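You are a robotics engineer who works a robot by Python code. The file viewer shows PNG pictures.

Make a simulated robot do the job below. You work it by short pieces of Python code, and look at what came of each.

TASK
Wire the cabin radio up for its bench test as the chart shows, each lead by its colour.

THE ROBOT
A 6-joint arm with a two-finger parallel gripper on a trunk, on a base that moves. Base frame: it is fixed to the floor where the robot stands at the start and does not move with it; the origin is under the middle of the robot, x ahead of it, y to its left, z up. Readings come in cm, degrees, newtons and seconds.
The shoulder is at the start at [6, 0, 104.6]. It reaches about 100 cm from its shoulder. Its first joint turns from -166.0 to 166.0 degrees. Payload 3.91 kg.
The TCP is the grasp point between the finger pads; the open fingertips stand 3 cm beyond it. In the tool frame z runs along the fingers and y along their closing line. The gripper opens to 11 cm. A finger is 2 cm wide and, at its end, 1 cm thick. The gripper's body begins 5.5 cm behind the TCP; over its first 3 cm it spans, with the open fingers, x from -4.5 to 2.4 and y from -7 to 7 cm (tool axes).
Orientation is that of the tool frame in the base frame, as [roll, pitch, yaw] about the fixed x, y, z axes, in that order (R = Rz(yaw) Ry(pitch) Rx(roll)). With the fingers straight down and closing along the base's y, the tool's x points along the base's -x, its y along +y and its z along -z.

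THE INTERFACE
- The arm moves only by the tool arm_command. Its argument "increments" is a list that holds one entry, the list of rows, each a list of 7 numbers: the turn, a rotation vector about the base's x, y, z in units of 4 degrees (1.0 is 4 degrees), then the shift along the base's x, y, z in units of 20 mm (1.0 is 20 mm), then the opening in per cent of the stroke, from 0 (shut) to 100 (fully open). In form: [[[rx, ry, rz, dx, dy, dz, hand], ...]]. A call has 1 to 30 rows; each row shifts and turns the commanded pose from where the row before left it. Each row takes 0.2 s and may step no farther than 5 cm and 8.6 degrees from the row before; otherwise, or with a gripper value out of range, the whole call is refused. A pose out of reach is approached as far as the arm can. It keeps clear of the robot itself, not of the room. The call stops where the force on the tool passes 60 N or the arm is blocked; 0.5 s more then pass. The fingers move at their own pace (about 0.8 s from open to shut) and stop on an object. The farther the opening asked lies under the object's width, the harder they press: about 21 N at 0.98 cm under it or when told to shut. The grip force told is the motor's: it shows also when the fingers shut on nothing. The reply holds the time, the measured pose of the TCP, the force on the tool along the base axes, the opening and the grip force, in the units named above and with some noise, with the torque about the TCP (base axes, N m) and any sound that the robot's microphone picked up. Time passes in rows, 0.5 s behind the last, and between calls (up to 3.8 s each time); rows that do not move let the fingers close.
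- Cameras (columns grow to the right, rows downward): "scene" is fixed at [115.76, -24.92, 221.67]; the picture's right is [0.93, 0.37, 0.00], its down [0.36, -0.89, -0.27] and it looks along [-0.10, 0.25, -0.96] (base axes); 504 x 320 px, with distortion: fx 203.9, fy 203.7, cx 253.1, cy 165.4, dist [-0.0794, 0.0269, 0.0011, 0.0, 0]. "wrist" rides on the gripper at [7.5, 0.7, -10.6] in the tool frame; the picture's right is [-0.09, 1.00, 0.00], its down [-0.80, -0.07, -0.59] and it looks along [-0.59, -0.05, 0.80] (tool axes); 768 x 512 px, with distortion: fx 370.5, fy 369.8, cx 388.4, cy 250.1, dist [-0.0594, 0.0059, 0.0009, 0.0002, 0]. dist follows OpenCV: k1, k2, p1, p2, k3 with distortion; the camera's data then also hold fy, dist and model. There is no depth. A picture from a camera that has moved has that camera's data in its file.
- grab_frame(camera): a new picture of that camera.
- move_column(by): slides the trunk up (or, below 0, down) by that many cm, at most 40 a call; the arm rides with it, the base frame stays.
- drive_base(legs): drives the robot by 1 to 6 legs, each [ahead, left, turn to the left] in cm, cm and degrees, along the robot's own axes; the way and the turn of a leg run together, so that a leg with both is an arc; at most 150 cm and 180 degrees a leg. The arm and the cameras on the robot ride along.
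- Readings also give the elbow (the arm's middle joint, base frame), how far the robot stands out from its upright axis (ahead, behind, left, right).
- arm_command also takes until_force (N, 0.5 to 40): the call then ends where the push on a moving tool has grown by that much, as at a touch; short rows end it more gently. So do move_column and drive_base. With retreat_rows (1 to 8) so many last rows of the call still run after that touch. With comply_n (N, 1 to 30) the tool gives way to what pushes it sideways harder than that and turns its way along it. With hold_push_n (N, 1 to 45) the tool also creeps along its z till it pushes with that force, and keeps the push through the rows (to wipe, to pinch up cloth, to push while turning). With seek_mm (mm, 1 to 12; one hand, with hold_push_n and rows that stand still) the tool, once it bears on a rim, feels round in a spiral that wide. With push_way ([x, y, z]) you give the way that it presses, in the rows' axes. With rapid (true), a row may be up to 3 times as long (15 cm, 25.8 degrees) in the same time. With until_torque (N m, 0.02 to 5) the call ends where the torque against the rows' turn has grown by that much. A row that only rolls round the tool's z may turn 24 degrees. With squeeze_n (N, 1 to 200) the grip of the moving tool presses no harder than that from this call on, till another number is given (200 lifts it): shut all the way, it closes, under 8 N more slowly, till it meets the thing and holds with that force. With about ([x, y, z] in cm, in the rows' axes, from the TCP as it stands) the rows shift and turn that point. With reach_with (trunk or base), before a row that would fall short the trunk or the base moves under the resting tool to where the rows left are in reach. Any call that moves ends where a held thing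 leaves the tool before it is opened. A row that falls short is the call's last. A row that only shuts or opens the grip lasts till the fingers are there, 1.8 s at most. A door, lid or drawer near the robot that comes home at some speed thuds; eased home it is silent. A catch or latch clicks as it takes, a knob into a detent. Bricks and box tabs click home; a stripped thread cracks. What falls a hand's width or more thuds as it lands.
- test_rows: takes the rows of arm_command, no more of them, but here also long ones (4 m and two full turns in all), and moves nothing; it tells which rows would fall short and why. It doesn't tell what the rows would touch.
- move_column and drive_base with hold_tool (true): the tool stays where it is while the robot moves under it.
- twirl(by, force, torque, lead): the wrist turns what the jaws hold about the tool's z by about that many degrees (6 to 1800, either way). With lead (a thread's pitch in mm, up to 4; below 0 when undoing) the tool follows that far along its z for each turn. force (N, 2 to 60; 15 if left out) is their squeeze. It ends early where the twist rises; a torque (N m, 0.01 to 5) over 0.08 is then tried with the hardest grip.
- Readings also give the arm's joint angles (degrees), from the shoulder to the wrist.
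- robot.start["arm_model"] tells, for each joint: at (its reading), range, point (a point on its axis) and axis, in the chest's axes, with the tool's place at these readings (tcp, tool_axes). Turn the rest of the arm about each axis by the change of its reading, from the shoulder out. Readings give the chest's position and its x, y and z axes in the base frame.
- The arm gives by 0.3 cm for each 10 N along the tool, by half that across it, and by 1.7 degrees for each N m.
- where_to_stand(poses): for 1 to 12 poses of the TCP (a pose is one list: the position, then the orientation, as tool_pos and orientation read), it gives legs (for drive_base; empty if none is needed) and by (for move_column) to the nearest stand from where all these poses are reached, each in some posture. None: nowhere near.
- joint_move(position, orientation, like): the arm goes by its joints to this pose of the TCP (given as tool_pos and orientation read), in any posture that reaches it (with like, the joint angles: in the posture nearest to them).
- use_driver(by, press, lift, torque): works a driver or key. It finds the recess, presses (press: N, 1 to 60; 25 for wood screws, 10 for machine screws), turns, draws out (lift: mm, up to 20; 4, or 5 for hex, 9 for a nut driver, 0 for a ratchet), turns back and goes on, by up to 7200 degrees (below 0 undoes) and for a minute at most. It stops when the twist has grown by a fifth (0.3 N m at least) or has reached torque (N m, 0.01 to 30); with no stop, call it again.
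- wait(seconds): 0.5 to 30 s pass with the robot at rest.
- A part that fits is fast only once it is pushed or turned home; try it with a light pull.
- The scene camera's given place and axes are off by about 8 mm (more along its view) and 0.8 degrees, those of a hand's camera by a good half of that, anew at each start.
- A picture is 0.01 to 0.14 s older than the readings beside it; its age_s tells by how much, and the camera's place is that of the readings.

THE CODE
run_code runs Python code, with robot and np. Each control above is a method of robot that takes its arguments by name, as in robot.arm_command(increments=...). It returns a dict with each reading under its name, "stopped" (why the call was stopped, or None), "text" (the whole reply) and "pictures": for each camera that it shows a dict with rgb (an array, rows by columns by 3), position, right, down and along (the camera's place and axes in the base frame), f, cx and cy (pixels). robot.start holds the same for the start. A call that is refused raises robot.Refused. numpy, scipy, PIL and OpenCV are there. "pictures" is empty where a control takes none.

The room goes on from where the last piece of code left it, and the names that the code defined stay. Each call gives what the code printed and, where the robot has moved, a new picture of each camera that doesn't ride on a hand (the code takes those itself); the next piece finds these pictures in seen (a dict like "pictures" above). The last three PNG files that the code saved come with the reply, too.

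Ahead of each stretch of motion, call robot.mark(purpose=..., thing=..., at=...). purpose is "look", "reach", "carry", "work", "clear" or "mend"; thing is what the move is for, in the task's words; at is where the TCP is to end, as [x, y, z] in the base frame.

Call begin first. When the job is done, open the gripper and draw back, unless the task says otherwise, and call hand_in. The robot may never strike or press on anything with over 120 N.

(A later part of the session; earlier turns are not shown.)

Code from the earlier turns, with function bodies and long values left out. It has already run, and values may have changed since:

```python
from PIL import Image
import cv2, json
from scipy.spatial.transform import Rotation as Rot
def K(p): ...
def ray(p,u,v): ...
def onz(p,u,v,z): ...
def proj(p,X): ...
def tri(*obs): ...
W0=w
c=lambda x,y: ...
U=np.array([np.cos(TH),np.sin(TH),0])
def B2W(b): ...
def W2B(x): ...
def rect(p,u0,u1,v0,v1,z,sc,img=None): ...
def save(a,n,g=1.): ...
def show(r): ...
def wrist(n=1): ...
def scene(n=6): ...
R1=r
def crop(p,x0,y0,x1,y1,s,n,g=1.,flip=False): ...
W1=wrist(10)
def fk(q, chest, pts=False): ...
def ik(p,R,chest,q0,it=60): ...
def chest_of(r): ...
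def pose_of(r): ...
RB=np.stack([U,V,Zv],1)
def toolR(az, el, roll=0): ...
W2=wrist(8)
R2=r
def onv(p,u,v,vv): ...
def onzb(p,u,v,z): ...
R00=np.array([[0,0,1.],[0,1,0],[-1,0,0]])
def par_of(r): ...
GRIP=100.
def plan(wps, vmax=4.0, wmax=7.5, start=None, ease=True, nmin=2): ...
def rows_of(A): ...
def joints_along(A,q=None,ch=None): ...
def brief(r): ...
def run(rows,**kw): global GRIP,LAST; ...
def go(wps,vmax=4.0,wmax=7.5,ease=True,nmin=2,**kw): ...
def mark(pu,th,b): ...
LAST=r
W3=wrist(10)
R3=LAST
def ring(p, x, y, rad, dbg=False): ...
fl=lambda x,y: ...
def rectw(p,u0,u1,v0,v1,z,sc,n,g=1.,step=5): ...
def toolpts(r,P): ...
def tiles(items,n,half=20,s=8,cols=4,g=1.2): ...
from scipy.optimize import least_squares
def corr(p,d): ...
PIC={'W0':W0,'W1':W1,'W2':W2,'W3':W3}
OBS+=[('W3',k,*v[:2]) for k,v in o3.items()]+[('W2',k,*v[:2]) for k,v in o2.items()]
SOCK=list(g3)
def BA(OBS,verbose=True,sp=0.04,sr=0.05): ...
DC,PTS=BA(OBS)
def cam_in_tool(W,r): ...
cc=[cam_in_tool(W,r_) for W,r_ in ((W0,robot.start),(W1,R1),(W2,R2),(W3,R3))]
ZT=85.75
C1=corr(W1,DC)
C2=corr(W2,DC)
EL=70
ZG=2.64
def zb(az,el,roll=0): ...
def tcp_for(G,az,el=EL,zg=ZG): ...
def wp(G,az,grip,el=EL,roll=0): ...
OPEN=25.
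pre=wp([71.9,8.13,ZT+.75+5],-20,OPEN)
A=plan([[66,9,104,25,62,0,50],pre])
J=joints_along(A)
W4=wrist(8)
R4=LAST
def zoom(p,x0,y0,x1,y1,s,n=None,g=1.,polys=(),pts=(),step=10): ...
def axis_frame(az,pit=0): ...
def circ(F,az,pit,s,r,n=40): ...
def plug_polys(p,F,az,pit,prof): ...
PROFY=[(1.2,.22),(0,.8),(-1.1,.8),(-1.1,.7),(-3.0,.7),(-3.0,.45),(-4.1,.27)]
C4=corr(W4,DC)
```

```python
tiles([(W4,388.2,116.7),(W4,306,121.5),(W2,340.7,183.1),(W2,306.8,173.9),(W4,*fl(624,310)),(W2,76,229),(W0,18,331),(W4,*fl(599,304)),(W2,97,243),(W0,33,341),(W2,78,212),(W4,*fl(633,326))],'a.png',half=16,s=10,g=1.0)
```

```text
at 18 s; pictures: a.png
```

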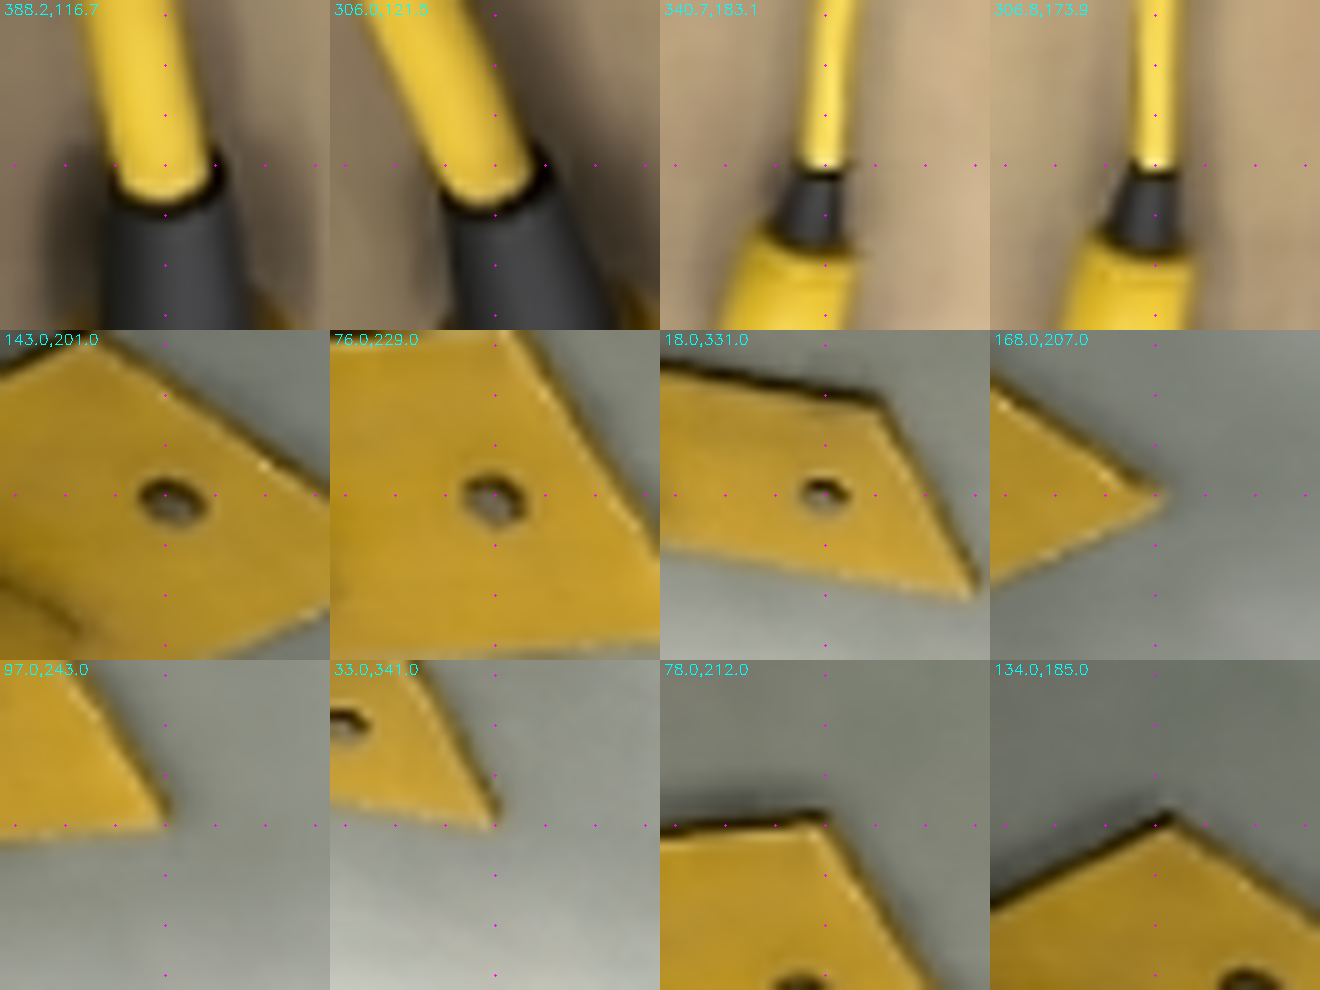

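```python
OBS+=[('W4','y2t',388.2,116.9),('W4','y1t',306,121.6),('W2','y2t',340.7,182.8),('W2','y1t',306.8,173.6),
('W4','bolt',143.6,201.7),('W2','bolt',75.9,229.5),('W0','bolt',17.9,331),('W4','pc1',168.8,207.8),('W2','pc1',97.5,243.3),('W0','pc1',33.2,341.5),('W2','pc2',77.8,211.9),('W4','pc2',135.5,185)]
cc=[cam_in_tool(W,r_) for W,r_ in ((W0,robot.start),(W1,R1),(W2,R2),(W3,R3),(W4,R4))]
CP=np.mean([a for a,b in cc],0);CR=Rot.from_matrix([b for a,b in cc]).mean().as_matrix();print(CP,[a for a,b in cc])
CT=dict(W2);CT['position']=CP;CT['right'],CT['down'],CT['along']=CR.T
FOBS=[((1,-1,10.99),270.8,203),((-1,-1,10.99),281.7,237.5),((1,1,10.99),520,182.5),((-1,1,10.99),515.6,220.5),((1,-1,2.78),360.2,195.2),((1,1,2.78),426.5,189.5)]
def BA(OBS,verbose=True,sp=0.04,sr=0.05):
    names=sorted({o[1] for o in OBS if sum(1 for x in OBS if x[1]==o[1])>1 or o[1] in SOCK});pics=sorted({o[0] for o in OBS})
    ob=[o for o in OBS if o[1] in names]
    X0=[]
    for n in names:
        oo=[(corr(PIC[o[0]],DC),o[2],o[3]) for o in ob if o[1]==n]
        X0.append(W2B(tri(*oo)[0]) if len(oo)>1 else onv(*oo[0],39.8))
    x0=np.r_[DC,39.8,0,91,.9,3,0,np.zeros(6*len(pics)),np.ravel(X0)]
    def res(x,det=False):
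        d=x[:6];vp,sl,zs,fw,fz,fg=x[6:12];dp=x[12:12+6*len(pics)].reshape(-1,6);X=x[12+6*len(pics):].reshape(-1,3)
        out=[];D=[]
        for i,k in enumerate(pics):
            oo=[o for o in ob if o[0]==k]
            e=proj(corr(PIC[k],d+dp[i]),B2W(X[[names.index(o[1]) for o in oo]]))-np.array([o[2:4] for o in oo])
            out.append(e.ravel()/0.4);D+=[(k,o[1],ee) for o,ee in zip(oo,e)]
        e=proj(corr(CT,d),[[a[0]*fw,a[1]*(a[2]/2+fg),fz] for a,_,_ in FOBS])-np.array([o[1:] for o in FOBS]);out.append(e.ravel()/.7);D+=[('f',o[0],ee) for o,ee in zip(FOBS,e)]
        out+=[d[:3]/[.4,.4,1.2],d[3:]/.4,(dp[:,:3]/sp).ravel(),(dp[:,3:]/sr).ravel(),[sl/0.02,(fw-.9)/.15,(fz-3)/.1,fg/.1]]
        for n in SOCK:
            P=X[names.index(n)];out.append([(P[1]-vp-sl*(P[0]-60))/.02,(P[2]-zs)/.02])
        return D if det else np.concatenate(out)
    s=least_squares(res,x0);x=s.x
    sd=np.sqrt(np.diag(np.linalg.inv(s.jac.T@s.jac)))
    X=dict(zip(names,x[12+6*len(pics):].reshape(-1,3)))
    if verbose:
        print('cost %.1f'%s.cost,'d',x[:6],'sd',sd[:6],'panel',np.array([x[6],np.degrees(x[7]),x[8]]),sd[6:9],'finger',x[9:12])
        print(' '.join('%s%s'%(k,v) for k,v in X.items()))
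        print([(a,b,e) for a,b,e in res(x,True) if np.abs(e).max()>.7])
    return x[:6],X
DC,PTS=BA(OBS)
```

```text
[  7.47   0.64 -10.51] [array([  7.44,   0.71, -10.65]), array([  7.51,   0.74, -10.53]), array([  7.54,   0.57, -10.45]), array([  7.55,   0.61, -10.53]), array([  7.33,   0.56, -10.36])]
cost 6.2 d [-0.24 -0.22 -1.76 -0.09 -0.12  0.12] sd [0.03 0.06 0.07 0.14 0.07 0.05] panel [39.65 -0.34 91.13] [0.08 0.   0.13] finger [0.98 2.93 0.1 ]
14V[24.25 39.86 91.13] 28V[29.75 39.83 91.13] COM[77.36 39.55 91.13] CREW[71.83 39.58 91.13] IN[91.93 39.46 91.13] J1[42.77 39.75 91.13] J2[48.27 39.72 91.13] J3[53.79 39.69 91.13] J4[59.29 39.65 91.13] OUT[97.45 39.43 91.13] bolt[ 120.84 -122.01    2.35] i_bl[67.55 39.6  86.72] i_tl[67.51 39.53 97.02] pc1[ 128.62 -116.63    2.05] pc2[ 112.64 -115.5     2.79] r_br[62.22 39.63 86.75] r_tr[62.2  39.63 96.99] s_tl[19.41 39.83 98.03] tc[ 1.76  0.21 86.27] tcb[ 1.72  0.22 82.5 ] y1t[68.7   4.98 87.15] y2t[70.08  8.65 87.32]
[]
at 18 s; pictures: none, as the robot has not moved
```

```python
C4=corr(W4,DC);C2=corr(W2,DC);C1=corr(W1,DC);ZT=86.25;ZA=ZT+.8
for n,q in [('tail',(388.2,116.9)),('rl',(376.3,137)),('rr',(403.3,134.5)),('cl',(376.3,161.5)),('cr',(405.8,159)),('fl',(377.2,176)),('fr',(405.6,174.5)),('pin',(392,186.5))]:
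    print(n,onzb(C4,*q,ZA))
def silh(p,F,az,pit,prof):
    # outline points and normals of the solid of revolution, with the index of their part
    from shapely.geometry import Polygon
try:
    import shapely; print('shapely')
except Exception as e: print(e)
PROFY=[(1.3,.2),(0,.79),(-1.1,.79),(-1.1,.67),(-2.95,.67),(-2.95,.4),(-4.1,.28)]
Fy=np.array([73.9,7.3,ZA])
zoom(C4,290,100,450,225,8,'a.png',1.0,plug_polys(C4,Fy,-20,0,PROFY))
zoom(C2,285,160,360,230,12,'b.png',1.0,plug_polys(C2,Fy,-20,0,PROFY))
```

```text
tail [70.29  8.54 87.05]
rl [71.11  7.5  87.05]
rr [71.56  8.78 87.05]
cl [72.6   6.77 87.05]
cr [73.13  8.26 87.05]
fl [73.6   6.33 87.05]
fr [74.2   7.8  87.05]
pin [74.75  6.72 87.05]
No module named 'shapely'
at 18 s; pictures: a.png, b.png
```

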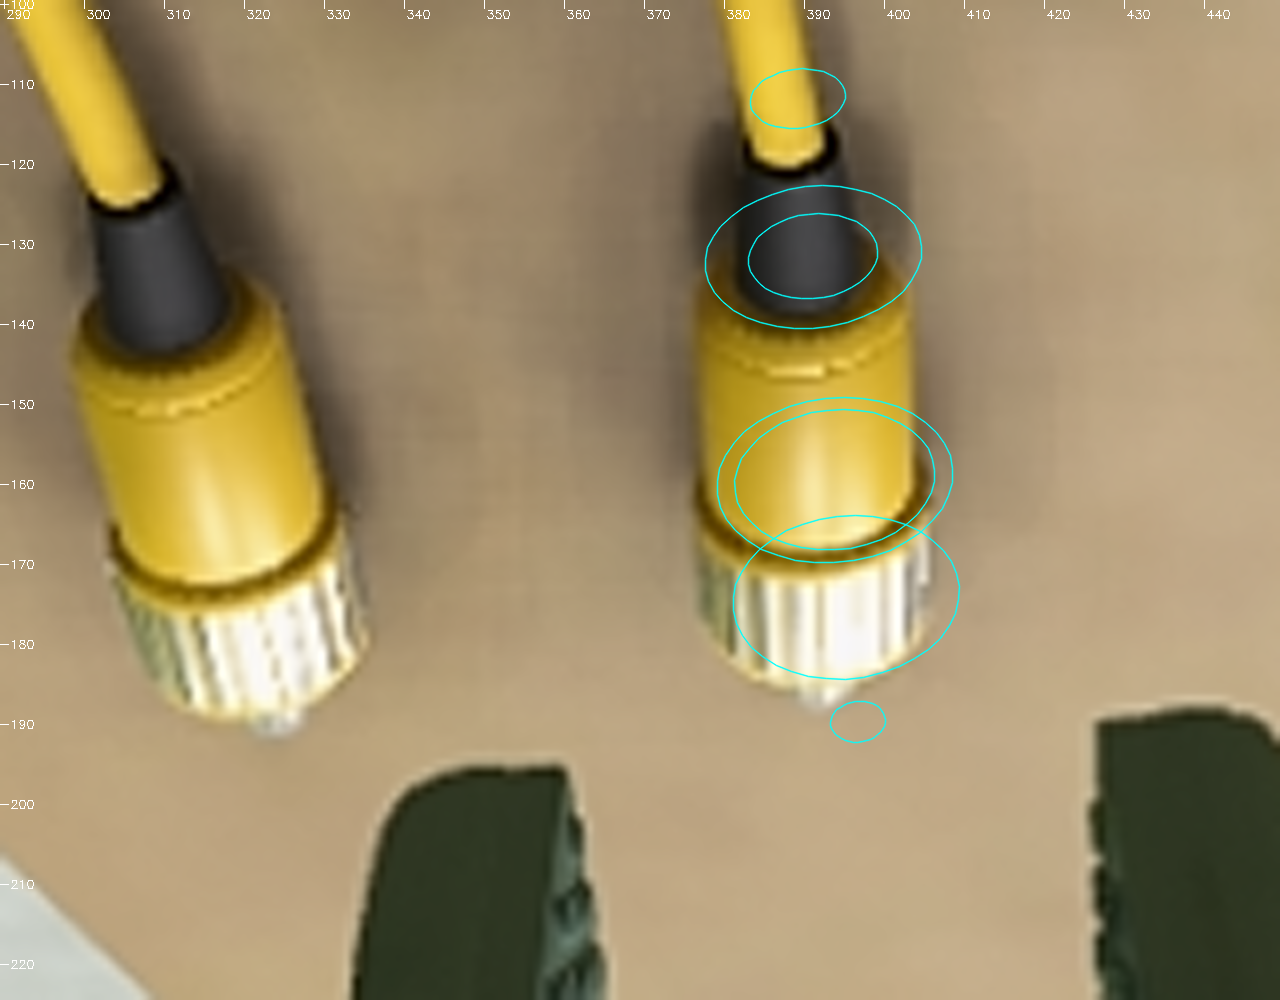

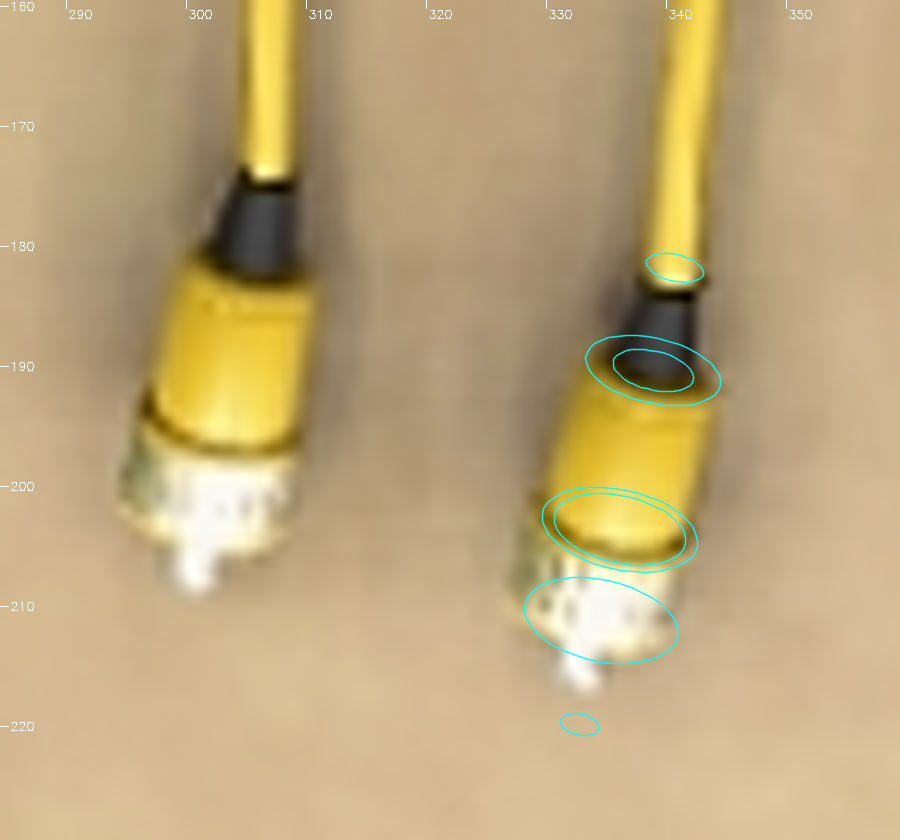

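```python
PROFY=[(.9,.2),(0,.79),(-1.1,.79),(-1.1,.675),(-2.9,.675),(-2.9,.4),(-3.92,.28)]
ZG=2.57
def tcp_for(G,az,el=EL): return np.array(G,float)-ZG*zb(az,el)
def grasp_wp(F,az,dz=0,grip=OPEN,s=-2.3): return wp(np.array(F)+s*axis_frame(az)[0]+[0,0,dz],az,grip)
def cam_now(W): 
    # tool pose from the camera's own pose data
    C=np.stack([W['right'],W['down'],W['along']],1);u_,_,v_=np.linalg.svd(C);R=u_@v_@CR.T
    return W['position']-R@CP,R
def par_cam(W):
    p,R=cam_now(W);a=Rot.from_matrix(RB.T@R@R00.T).as_euler('ZXY',degrees=True);return np.r_[W2B(p),a[0],a[2],a[1]]
print(par_cam(W4),par_of(R4),np.array(pre))
Fy=np.array([73.92,7.06,ZA]);az=-22.3
cur=np.r_[(par_cam(W4)+par_of(R4))/2,OPEN]
A=np.array([cur]+[grasp_wp(Fy,az,dz) for dz in (4.2,3,2,1.2,.75,.5,.4,.3,.2,.1,0,-.08,-.16,-.24,-.32,-.4,-.48)])
A[1]=(A[1]*2+np.r_[cur[:2],A[1][2],cur[3:]])/3
run(rows_of(A),until_force=2.0)
W5=wrist(8);R5=LAST;print(par_cam(W5),np.array(grasp_wp(Fy,az)))
zoom(corr(W5,DC),320,130,470,270,7,'a.png',1.1,plug_polys(corr(W5,DC),Fy,az,0,PROFY))
```

```text
[ 71.38   8.18  93.82 -19.85  69.81  -0.28] [ 71.23   8.32  93.89 -19.9   69.9   -0.28] [ 71.05   8.44  93.98 -20.    70.     0.    25.  ]
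t 22.8 par [ 70.81   8.2   89.21 -22.2   70.1   -0.28] F [-0.3  -1.04  0.3 ] T [-0.03 -0.03 -0.06] gap 2.77 gf 0.1 q [-78.4, 24.9, 0.0, 101.2, -22.7, 59.8, 113.1] stop stopped in row 17: the force on the tool changed by as much as was asked; the commanded pose now lies on the row's line, as far along as the tool got
   > joints allow a turn about the tool's z of: [60.0, -280.0]
   > stopped in row 17: the force on the tool changed by as much as was asked; the commanded pose now lies on the row's line, as far along as the tool got
[ 70.91   8.43  89.17 -22.07  70.29  -0.04] [ 70.98   8.27  89.47 -22.3   70.     0.    25.  ]
at 23 s; pictures: scene, a.png
```

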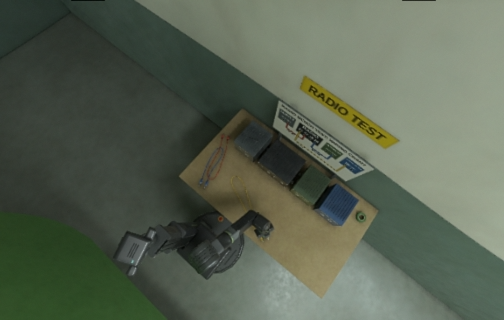

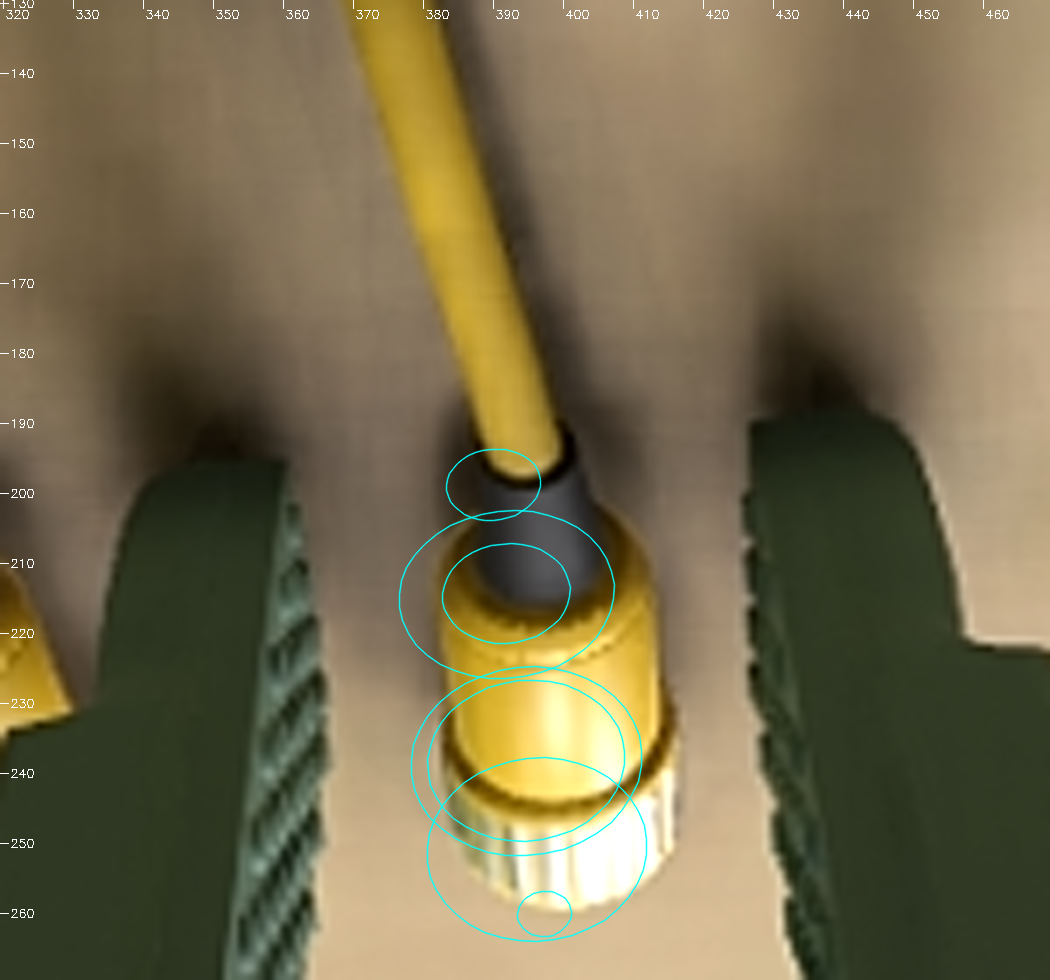

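```python
ZT=86.0;ZA=86.78
run([[0,0,0,0,0,0.02,0]])
W6=wrist(8);R6=LAST;print(par_cam(W6))
zoom(corr(W6,DC),320,130,470,290,7,'a.png',1.2)
```

```text
t 23.6 par [ 70.82   8.21  89.25 -22.07  70.1   -0.19] F [-0.35 -0.22  0.  ] T [-0.03 -0.02 -0.02] gap 1.45 gf 20.8 q [-78.4, 24.9, 0.0, 101.1, -22.7, 59.9, 113.0] stop None
   > joints allow a turn about the tool's z of: [60.0, -280.0]
[ 70.92   8.44  89.21 -22.07  70.27  -0.05]
at 24 s; pictures: scene, a.png
```

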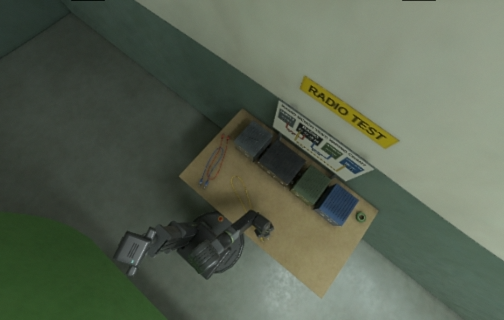

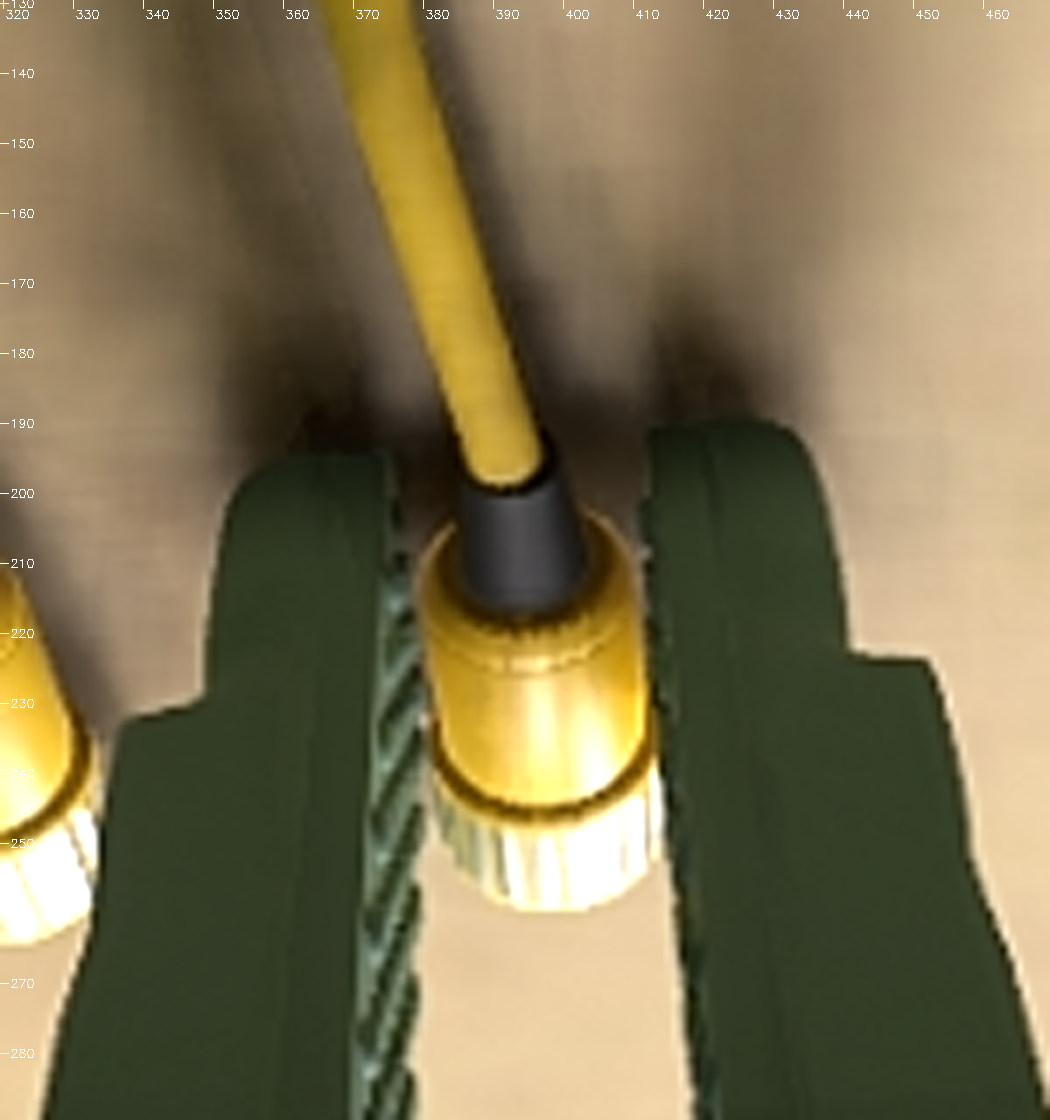

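```python
CTc=corr(CT,DC)
e_=np.radians(EL);FT=np.array([-np.sin(e_),0,np.cos(e_)]);UT=np.array([-np.cos(e_),0,-np.sin(e_)]);LT=np.cross(UT,FT)
def hand_polys(h,prof):
    # h: fwd, left, up of the collar face from the TCP, yaw, pitch
    M=np.stack([FT,LT,UT],1)
    return [proj(CTc,circ(h[:3],h[3],h[4],s,r)@M.T) for s,r in prof]
def fit_hand(obs,h0,sig=(1,.3,.1,3,3)):
    # obs: (s,r,[points]) points on circles, r=0 for centres
    M=np.stack([FT,LT,UT],1)
    def res(h):
        o=[]
        for s,r,P in obs:
            cpts=proj(CTc,circ(h[:3],h[3],h[4],s,max(r,1e-6),360)@M.T)
            for q in P:
                if r==0:o+=list((cpts[0]-q)/.5)
                else:
                    d=np.linalg.norm(cpts-q,axis=1);i=d.argmin();cen=cpts.mean(0)
                    t=cpts[(i+1)%359]-cpts[i-1];n=np.array([t[1],-t[0]]);n/=np.linalg.norm(n);o.append((q-cpts[i])@n/.5)
        return np.r_[o,(h-h0)/np.array(sig)]
    s=least_squares(res,np.array(h0,float),diff_step=None);print('hand',s.x,'cost %.1f'%s.cost);return s.x
HY=fit_hand([(0,.79,[(397.8,259.8),(388,257),(408,256),(383,251)]),(-1.1,.79,[(396,247),(381.5,237),(412,237)]),(-3.92,0,[(392,194.5)])],np.array([3.3,0,-2.42,0,0]))
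zoom(W6,340,160,450,280,9,'a.png',1.2,hand_polys(HY,PROFY))
AZP=89.7
def plug_wp(F,az,h,grip=0,el=EL):
    # TCP waypoint that puts the collar face at F with the plug along az, level
    a=az-h[3];e=el+h[4]
    R=RB.T@toolR(a,e);M=np.stack([FT,LT,UT],1)
    return [*(np.array(F,float)-R@M@h[:3]),a,e,0,grip]
SK={k:PTS[k].copy()-[0,0,.1] for k in SOCK}
tgt=plug_wp(SK['J1']-[0,3.2,0],AZP,HY);print(tgt)
cur=par_of(LAST)
A=plan([[71,10,95,-10,70,0,0],[66,21,99,35,70,0,0],[53,28.5,97,78,70,0,0],tgt],vmax=3.2,wmax=7);print(len(A));print(joints_along(A)[::3])
```

```text
hand [ 3.51 -0.04 -2.47 -0.05  0.88] cost 2.0
[np.float64(42.714266010100616), np.float64(33.07980821373778), np.float64(93.54780318088335), np.float64(89.7540461818838), np.float64(70.88458852123988), 0, 0]
22
[[ -78.6    25.01  101.03  -22.68   60.03  113.19    0.  ]
 [ -79.1    20.61   95.99  -22.21   64.85   98.98    0.  ]
 [ -81.45   20.97   90.39  -21.22   63.65   80.05    0.  ]
 [ -84.67   23.13   84.91  -18.5    61.31   61.87    0.  ]
 [ -87.99   24.78   82.27  -14.31   57.68   43.67    0.  ]
 [ -93.13   27.03   79.93   -9.26   54.82   26.72    0.  ]
 [ -99.97   32.31   74.86   -6.32   53.91   18.12    0.  ]
 [-104.64   37.1    70.58   -6.01   53.97   17.71    0.  ]]
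at 24 s; pictures: a.png
```

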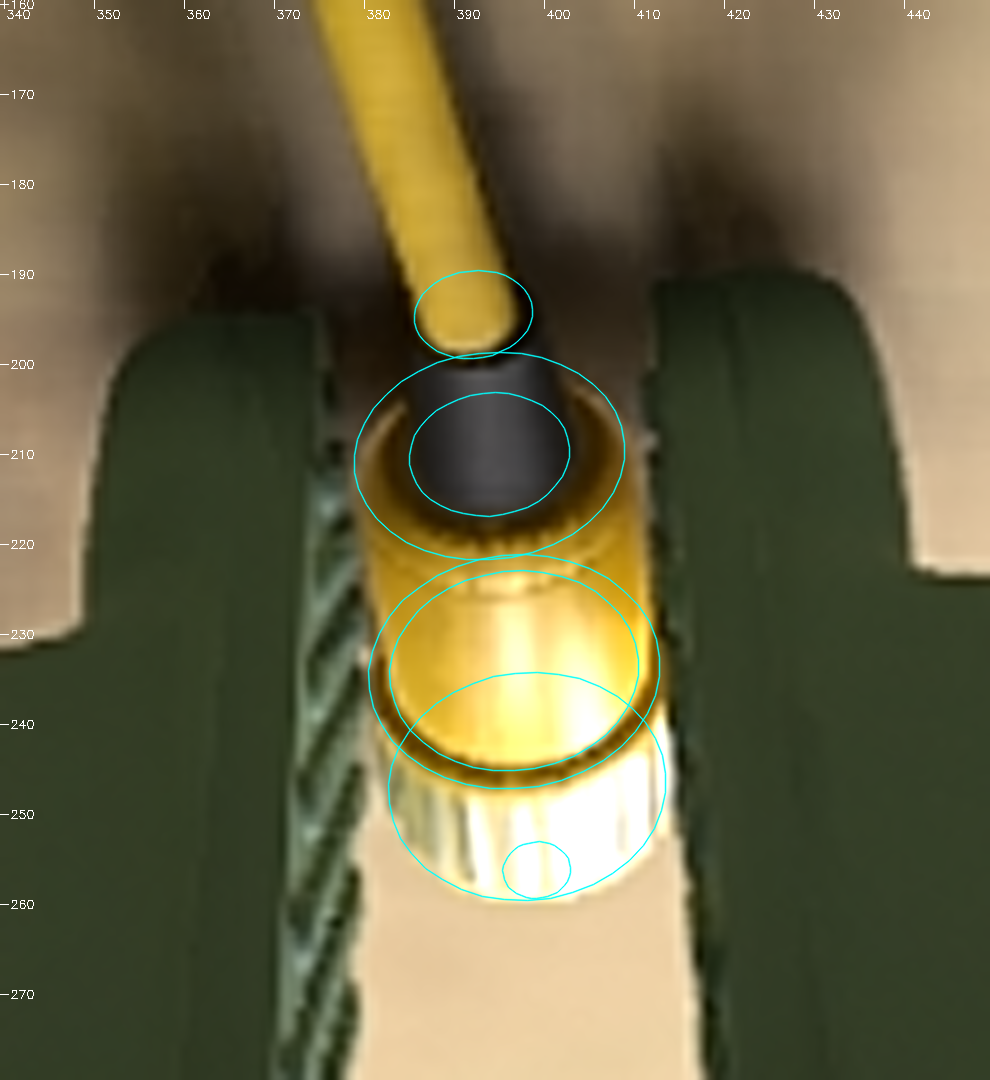

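```python
mark('carry','yellow lead to RADIO J1',tgt)
run(rows_of(A))
W7=wrist(8);R7=LAST;print(par_cam(W7));PIC['W7']=W7
save(W7['rgb'][::-1,::-1],'w.png')
zoom(W7,340,170,450,320,8,'a.png',1.2,hand_polys(HY,PROFY))
```

```text
t 28.8 par [42.7  33.31 93.49 89.36 71.1   0.19] F [ 0.38 -0.2   0.1 ] T [ 0.02 -0.02 -0.03] gap 1.45 gf 20.2 q [-104.5, 36.9, 0.0, 70.5, -5.8, 54.2, 17.8] stop None
   > joints allow a turn about the tool's z of: [150.0, -190.0]
[42.68 33.31 93.39 89.33 71.18  0.24]
at 29 s; pictures: scene, w.png, a.png
```

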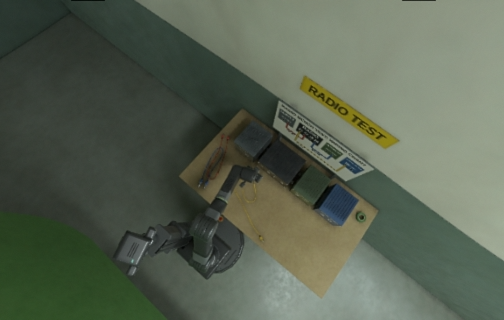

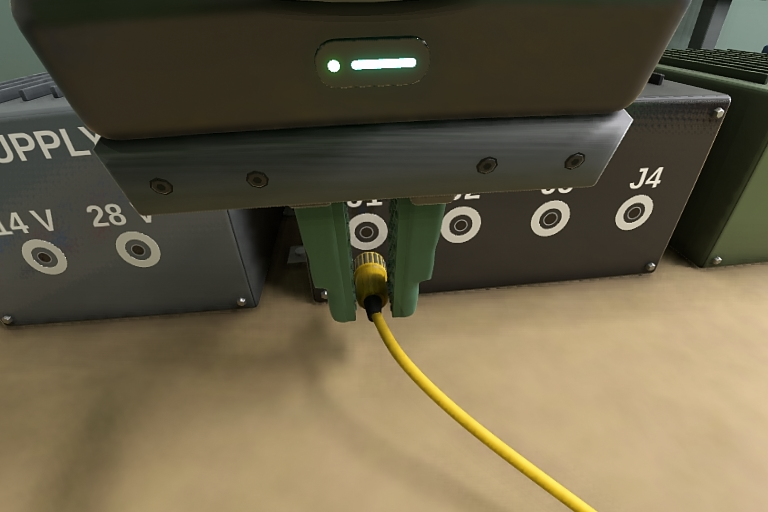

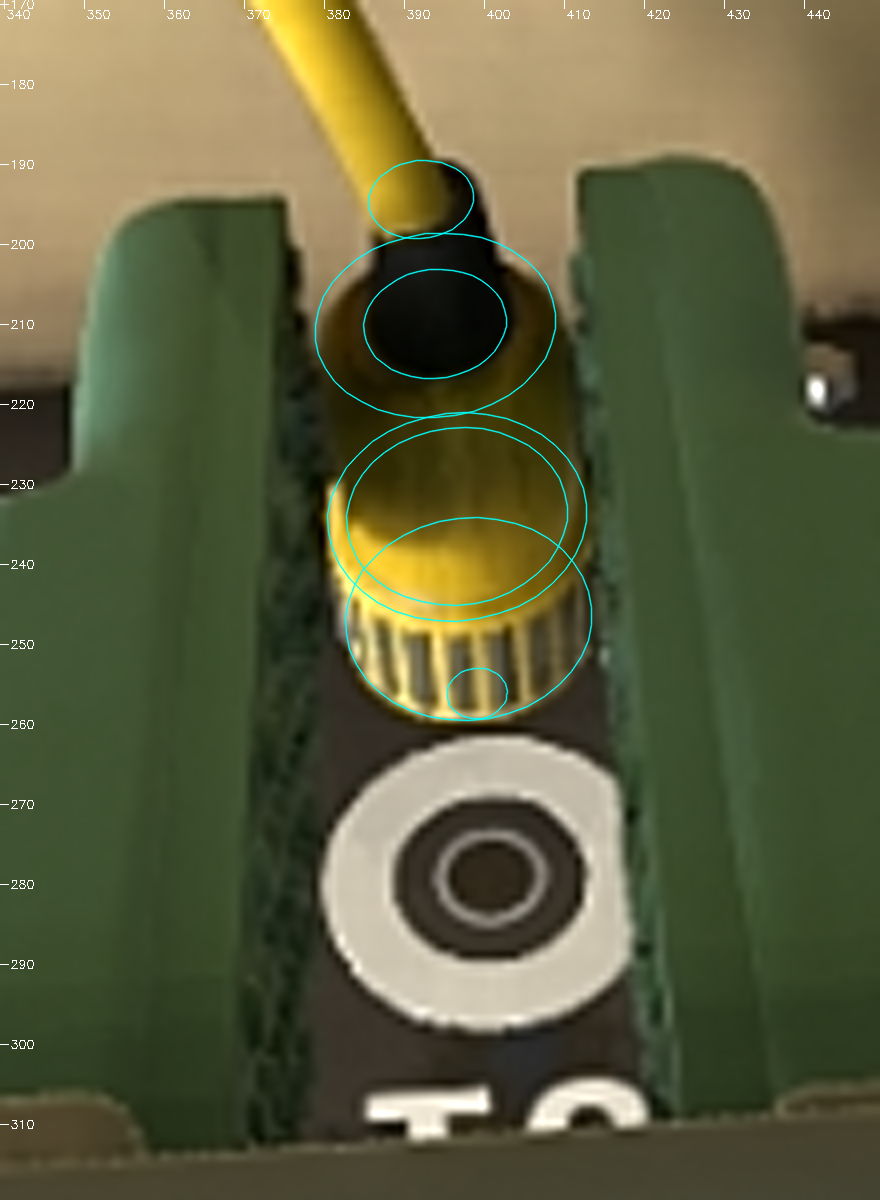

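```python
from scipy.ndimage import map_coordinates
def ring_c(p,S,dbg=False):
    # image point of a socket's centre, from the two edges of its white ring in the panel's plane
    g=p['rgb'].min(2).astype(float); S=np.array(S,float).copy()
    # coarse search
    th=np.linspace(0,2*np.pi,48,endpoint=False);cs_=np.stack([np.cos(th),0*th,np.sin(th)],1)
    def samp(P): uv=proj(p,B2W(P.reshape(-1,3)));return map_coordinates(g,[uv[:,1],uv[:,0]],order=1,mode='nearest').reshape(P.shape[:-1])
    gr=np.array([[a,0,b] for a in np.arange(-.8,.81,.1) for b in np.arange(-.8,.81,.1)])
    sc=(samp(S+gr[:,None]+1.0*cs_)-samp(S+gr[:,None]+.58*cs_)*.5-samp(S+gr[:,None]+1.5*cs_)*.5).mean(1);S=S+gr[sc.argmax()]
    for it in range(3):
        rr=np.arange(.5,1.6,.01);I=samp(S+rr[None,:,None]*cs_[:,None]);D=np.gradient(cv2.GaussianBlur(I,(9,1),2),axis=1)
        a=(rr>.55)&(rr<.95);b=(rr>1.05)&(rr<1.55)
        ri=rr[a][D[:,a].argmax(1)];ro=rr[b][D[:,b].argmin(1)];si=D[:,a].max(1);so=-D[:,b].min(1)
        ki=si>.5*np.percentile(si,80);ko=so>.5*np.percentile(so,80)
        f=lambda x:np.r_[(ri-x[2]-x[0]*cs_[:,0]-x[1]*cs_[:,2])[ki],(ro-x[3]-x[0]*cs_[:,0]-x[1]*cs_[:,2])[ko]]
        s=least_squares(f,[0,0,.72,1.3],loss='cauchy',f_scale=.015);S+=[s.x[0],0,s.x[1]]
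    return proj(p,B2W(S))[0],S,s.x[2:],np.median(np.abs(s.fun))
def add_rings(name,keys):
    global OBS
    p=corr(PIC[name],DC);OBS=[o for o in OBS if not(o[0]==name and o[1] in keys)]
    for k in keys:
        uv,S,rr,e=ring_c(p,SK[k]);print(k,uv,S,rr,round(e,3));OBS.append((name,k,*uv))
add_rings('W7',['14V','28V','J1','J2','J3','J4'])
tiles([(W7,*fl(718,113)),(W7,*fl(651,266)),(W7,*fl(718,261))],'a.png',half=16,s=10,cols=3)
```

```text
14V [722.81 254.08] [24.28 39.86 91.08] [0.69 1.2 ] 0.01
28V [629.2  261.62] [29.79 39.83 91.07] [0.69 1.2 ] 0.009
J1 [400.67 279.3 ] [42.83 39.75 91.07] [0.69 1.21] 0.01
J2 [306.69 286.2 ] [48.35 39.72 91.06] [0.69 1.21] 0.01
J3 [217.09 292.64] [53.87 39.69 91.05] [0.7  1.21] 0.008
J4 [133.3 298.5] [59.41 39.65 91.05] [0.7  1.22] 0.009
at 29 s; pictures: a.png
```

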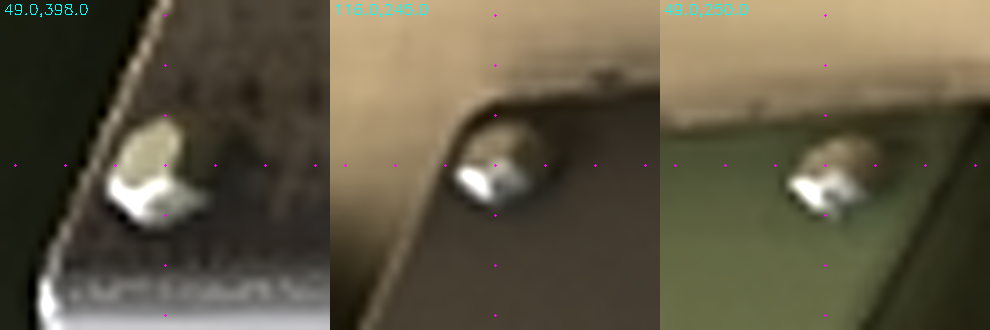

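```python
MH=np.stack([FT,LT,UT],1)
def plug_world(W,h):
    p,R=cam_now(W);f=axis_frame(h[3],h[4])[0];d=RB.T@R@MH@f
    return W2B(p+R@MH@h[:3]),np.degrees(np.arctan2(d[1],d[0])),np.degrees(np.arcsin(d[2]))
HY[4]=0.4
print(plug_world(W7,HY))
DIN=axis_frame(AZP)[0]
def insert_path(W,h,S,dists,grip=0):
    cur=np.r_[par_cam(W),grip]
    A=[cur]+[plug_wp(np.array(S)-d*DIN,AZP,h,grip) for d in dists]
    A=np.array(A);return A
SJ1=np.array([42.83,39.72,91.08])
A=insert_path(W7,HY,SJ1,[2.3,1.7,1.35,1.15,1.0,.85,.7,.55,.4,.3,.2,.1,0,-.1,-.2,-.3]);print(A[:3])
mark('work','yellow lead into RADIO J1',A[-4])
run(rows_of(A),until_force=7)
W8=wrist(8);R8=LAST;print(par_cam(W8),plug_world(W8,HY))
zoom(W8,340,170,450,320,8,'a.png',1.2,hand_polys(HY,PROFY))
```

```text
(array([42.75, 36.77, 90.85]), np.float64(89.27650374210162), np.float64(-0.7833729525905871))
[[42.68 33.31 93.39 89.33 71.18  0.24  0.  ]
 [42.77 33.93 93.57 89.75 70.4   0.    0.  ]
 [42.77 34.53 93.57 89.75 70.4   0.    0.  ]]
t 32.2 par [42.85 35.86 93.63 90.2  70.4   0.  ] F [-2.92 -1.03 -1.  ] T [-0.05  0.07  0.12] gap 1.45 gf 20.8 q [-103.7, 39.8, 0.0, 65.6, -5.4, 55.5, 15.9] stop stopped in row 14: the force on the tool changed by as much as was asked; the commanded pose now lies on the row's line, as far along as the tool got
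   > joints allow a turn about the tool's z of: [150.0, -180.0]
   > stopped in row 14: the force on the tool changed by as much as was asked; the commanded pose now lies on the row's line, as far along as the tool got
[42.84 35.87 93.45 90.28 70.49  0.03] (array([42.86, 39.36, 90.95]), np.float64(90.22132347621373), np.float64(-0.09425260904263097))
at 32 s; pictures: scene, a.png
```

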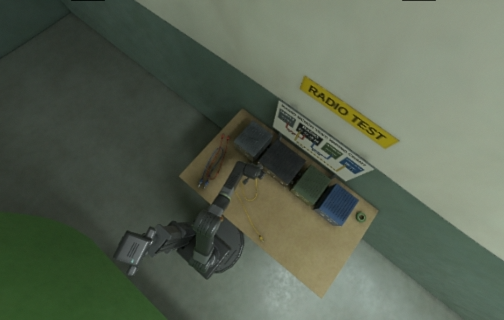

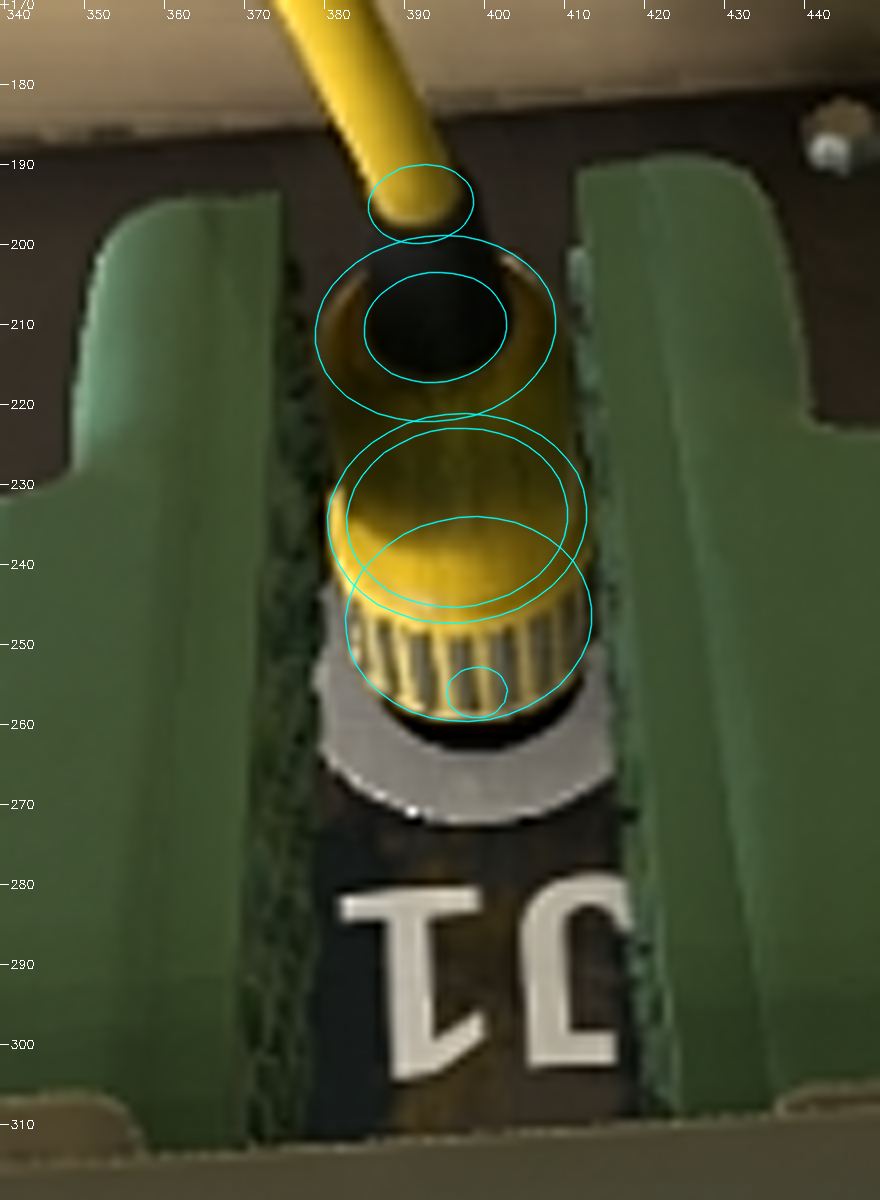

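```python
def shift_rows(ds,grip=None):
    return [[0,0,0,*[float(x) for x in RB@np.array(d,float)/2],GRIP if grip is None else grip] for d in ds]
run(shift_rows([DIN*.08+[-.04,0,0]]+[DIN*.08]*10),until_force=16)
W9=wrist(8);R9=LAST;print(par_cam(W9),plug_world(W9,HY))
zoom(W9,340,170,450,320,8,'a.png',1.2,hand_polys(HY,PROFY))
```

```text
t 34.6 par [42.76 36.49 93.61 90.1  71.1   0.  ] F [ -0.97 -14.15   0.1 ] T [-0.3   0.03  0.03] gap 1.45 gf 20.7 q [-103.5, 41.0, 0.0, 63.5, -5.2, 57.2, 15.6] stop None
   > joints allow a turn about the tool's z of: [150.0, -180.0]
   > heard: snap
[42.72 36.52 93.69 90.09 71.2  -0.01] (array([42.75, 39.98, 91.15]), np.float64(90.03794070818918), np.float64(-0.800636720648651))
at 35 s; pictures: scene, a.png
```

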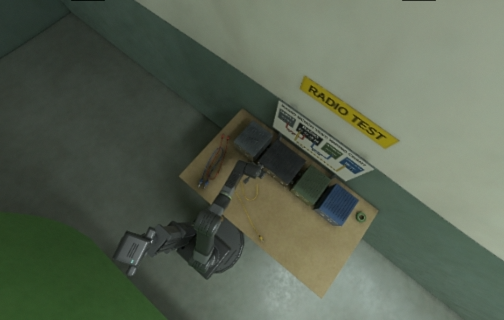

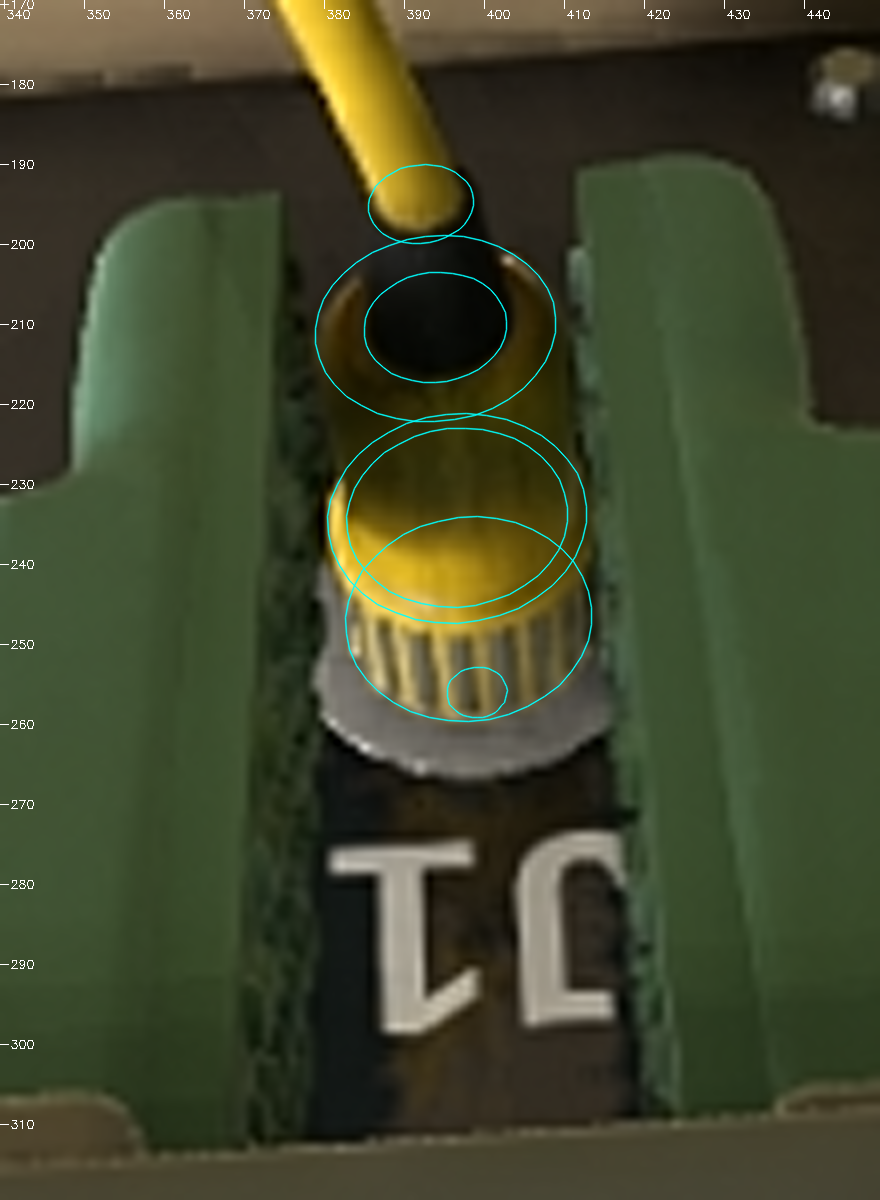

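```python
run(shift_rows([-DIN*.2,-DIN*.17,[0,0,0],[0,0,0]]))
W10=wrist(8);print(par_cam(W10),plug_world(W10,HY))
zoom(W10,340,170,450,320,6,'a.png',1.2)
S1=scene(8);S1c=dict(S1);S1c['position']=S1['position']+1.9*U
rectw(S1c,0,120,-5,50,ZT,11,'r.png',1.4,10)
```

```text
t 35.5 par [42.76 36.48 93.59 89.97 70.8  -0.09] F [-0.64 -4.61 -0.2 ] T [-0.15 -0.   -0.01] gap 1.45 gf 20.7 q [-103.6, 40.7, 0.0, 64.0, -5.4, 56.6, 15.8] stop None
   > mean force: [-2.65, -4.48, -0.67]
   > joints allow a turn about the tool's z of: [150.0, -180.0]
[42.77 36.53 93.59 90.06 70.89 -0.09] (array([42.8 , 40.  , 91.07]), np.float64(90.00557708842024), np.float64(-0.49314219704861006))
at 36 s; pictures: scene, a.png, r.png
```

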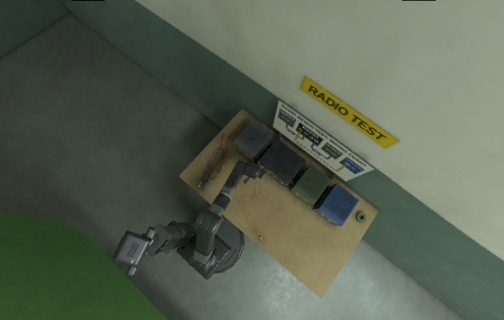

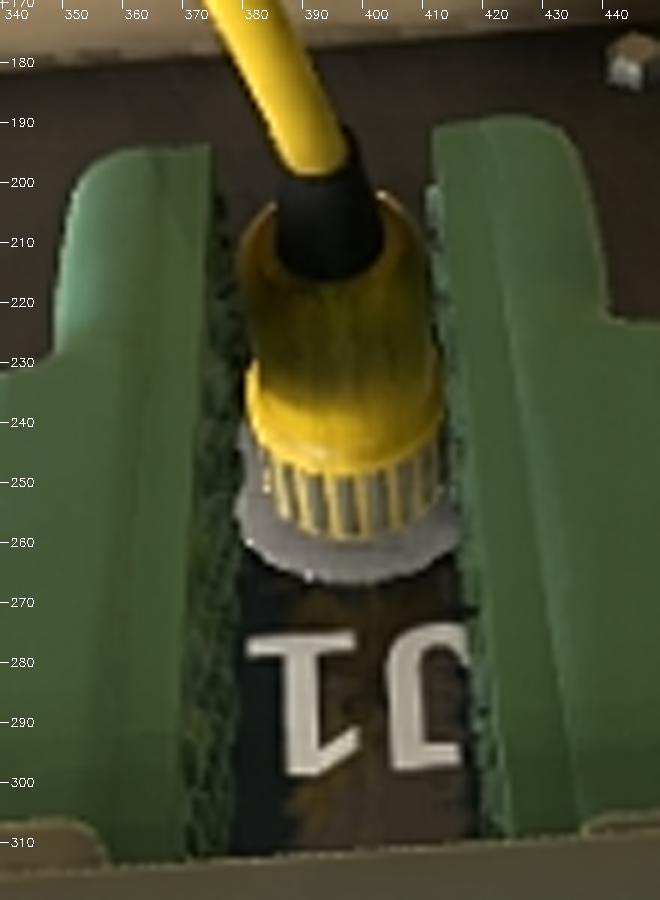

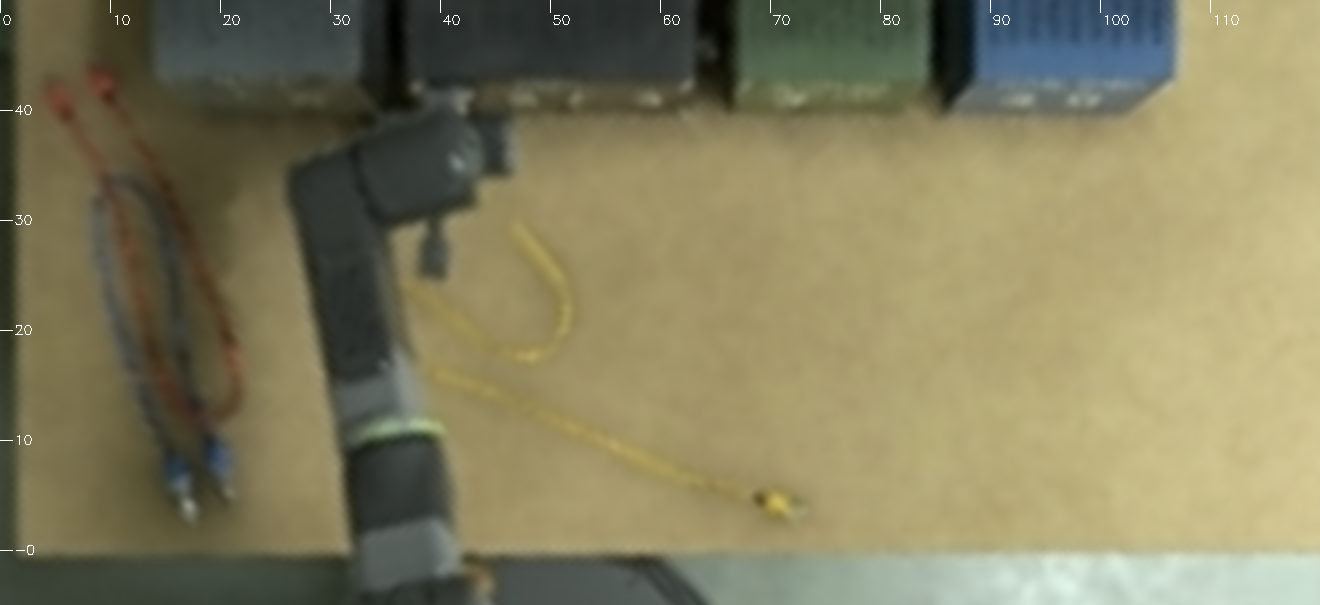

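```python
run(shift_rows([-DIN*.15,-DIN*.14,[0,0,0],[0,0,0]]))
W10=wrist(8);print(par_cam(W10),plug_world(W10,HY))
zoom(W10,340,170,450,320,6,'a.png',1.2)
```

```text
t 36.4 par [42.74 36.29 93.53 90.1  70.2  -0.  ] F [-0.78  4.79 -2.4 ] T [0.04 0.03 0.04] gap 1.45 gf 20.9 q [-103.7, 40.3, 0.0, 64.9, -5.6, 55.5, 16.0] stop None
   > mean force: [1.04, 5.34, -1.78]
   > joints allow a turn about the tool's z of: [150.0, -180.0]
[42.78 36.49 93.51 90.15 70.31  0.05] (array([42.8 , 39.99, 91.02]), np.float64(90.09371124527155), np.float64(0.08979961521732698))
at 36 s; pictures: scene, a.png
```

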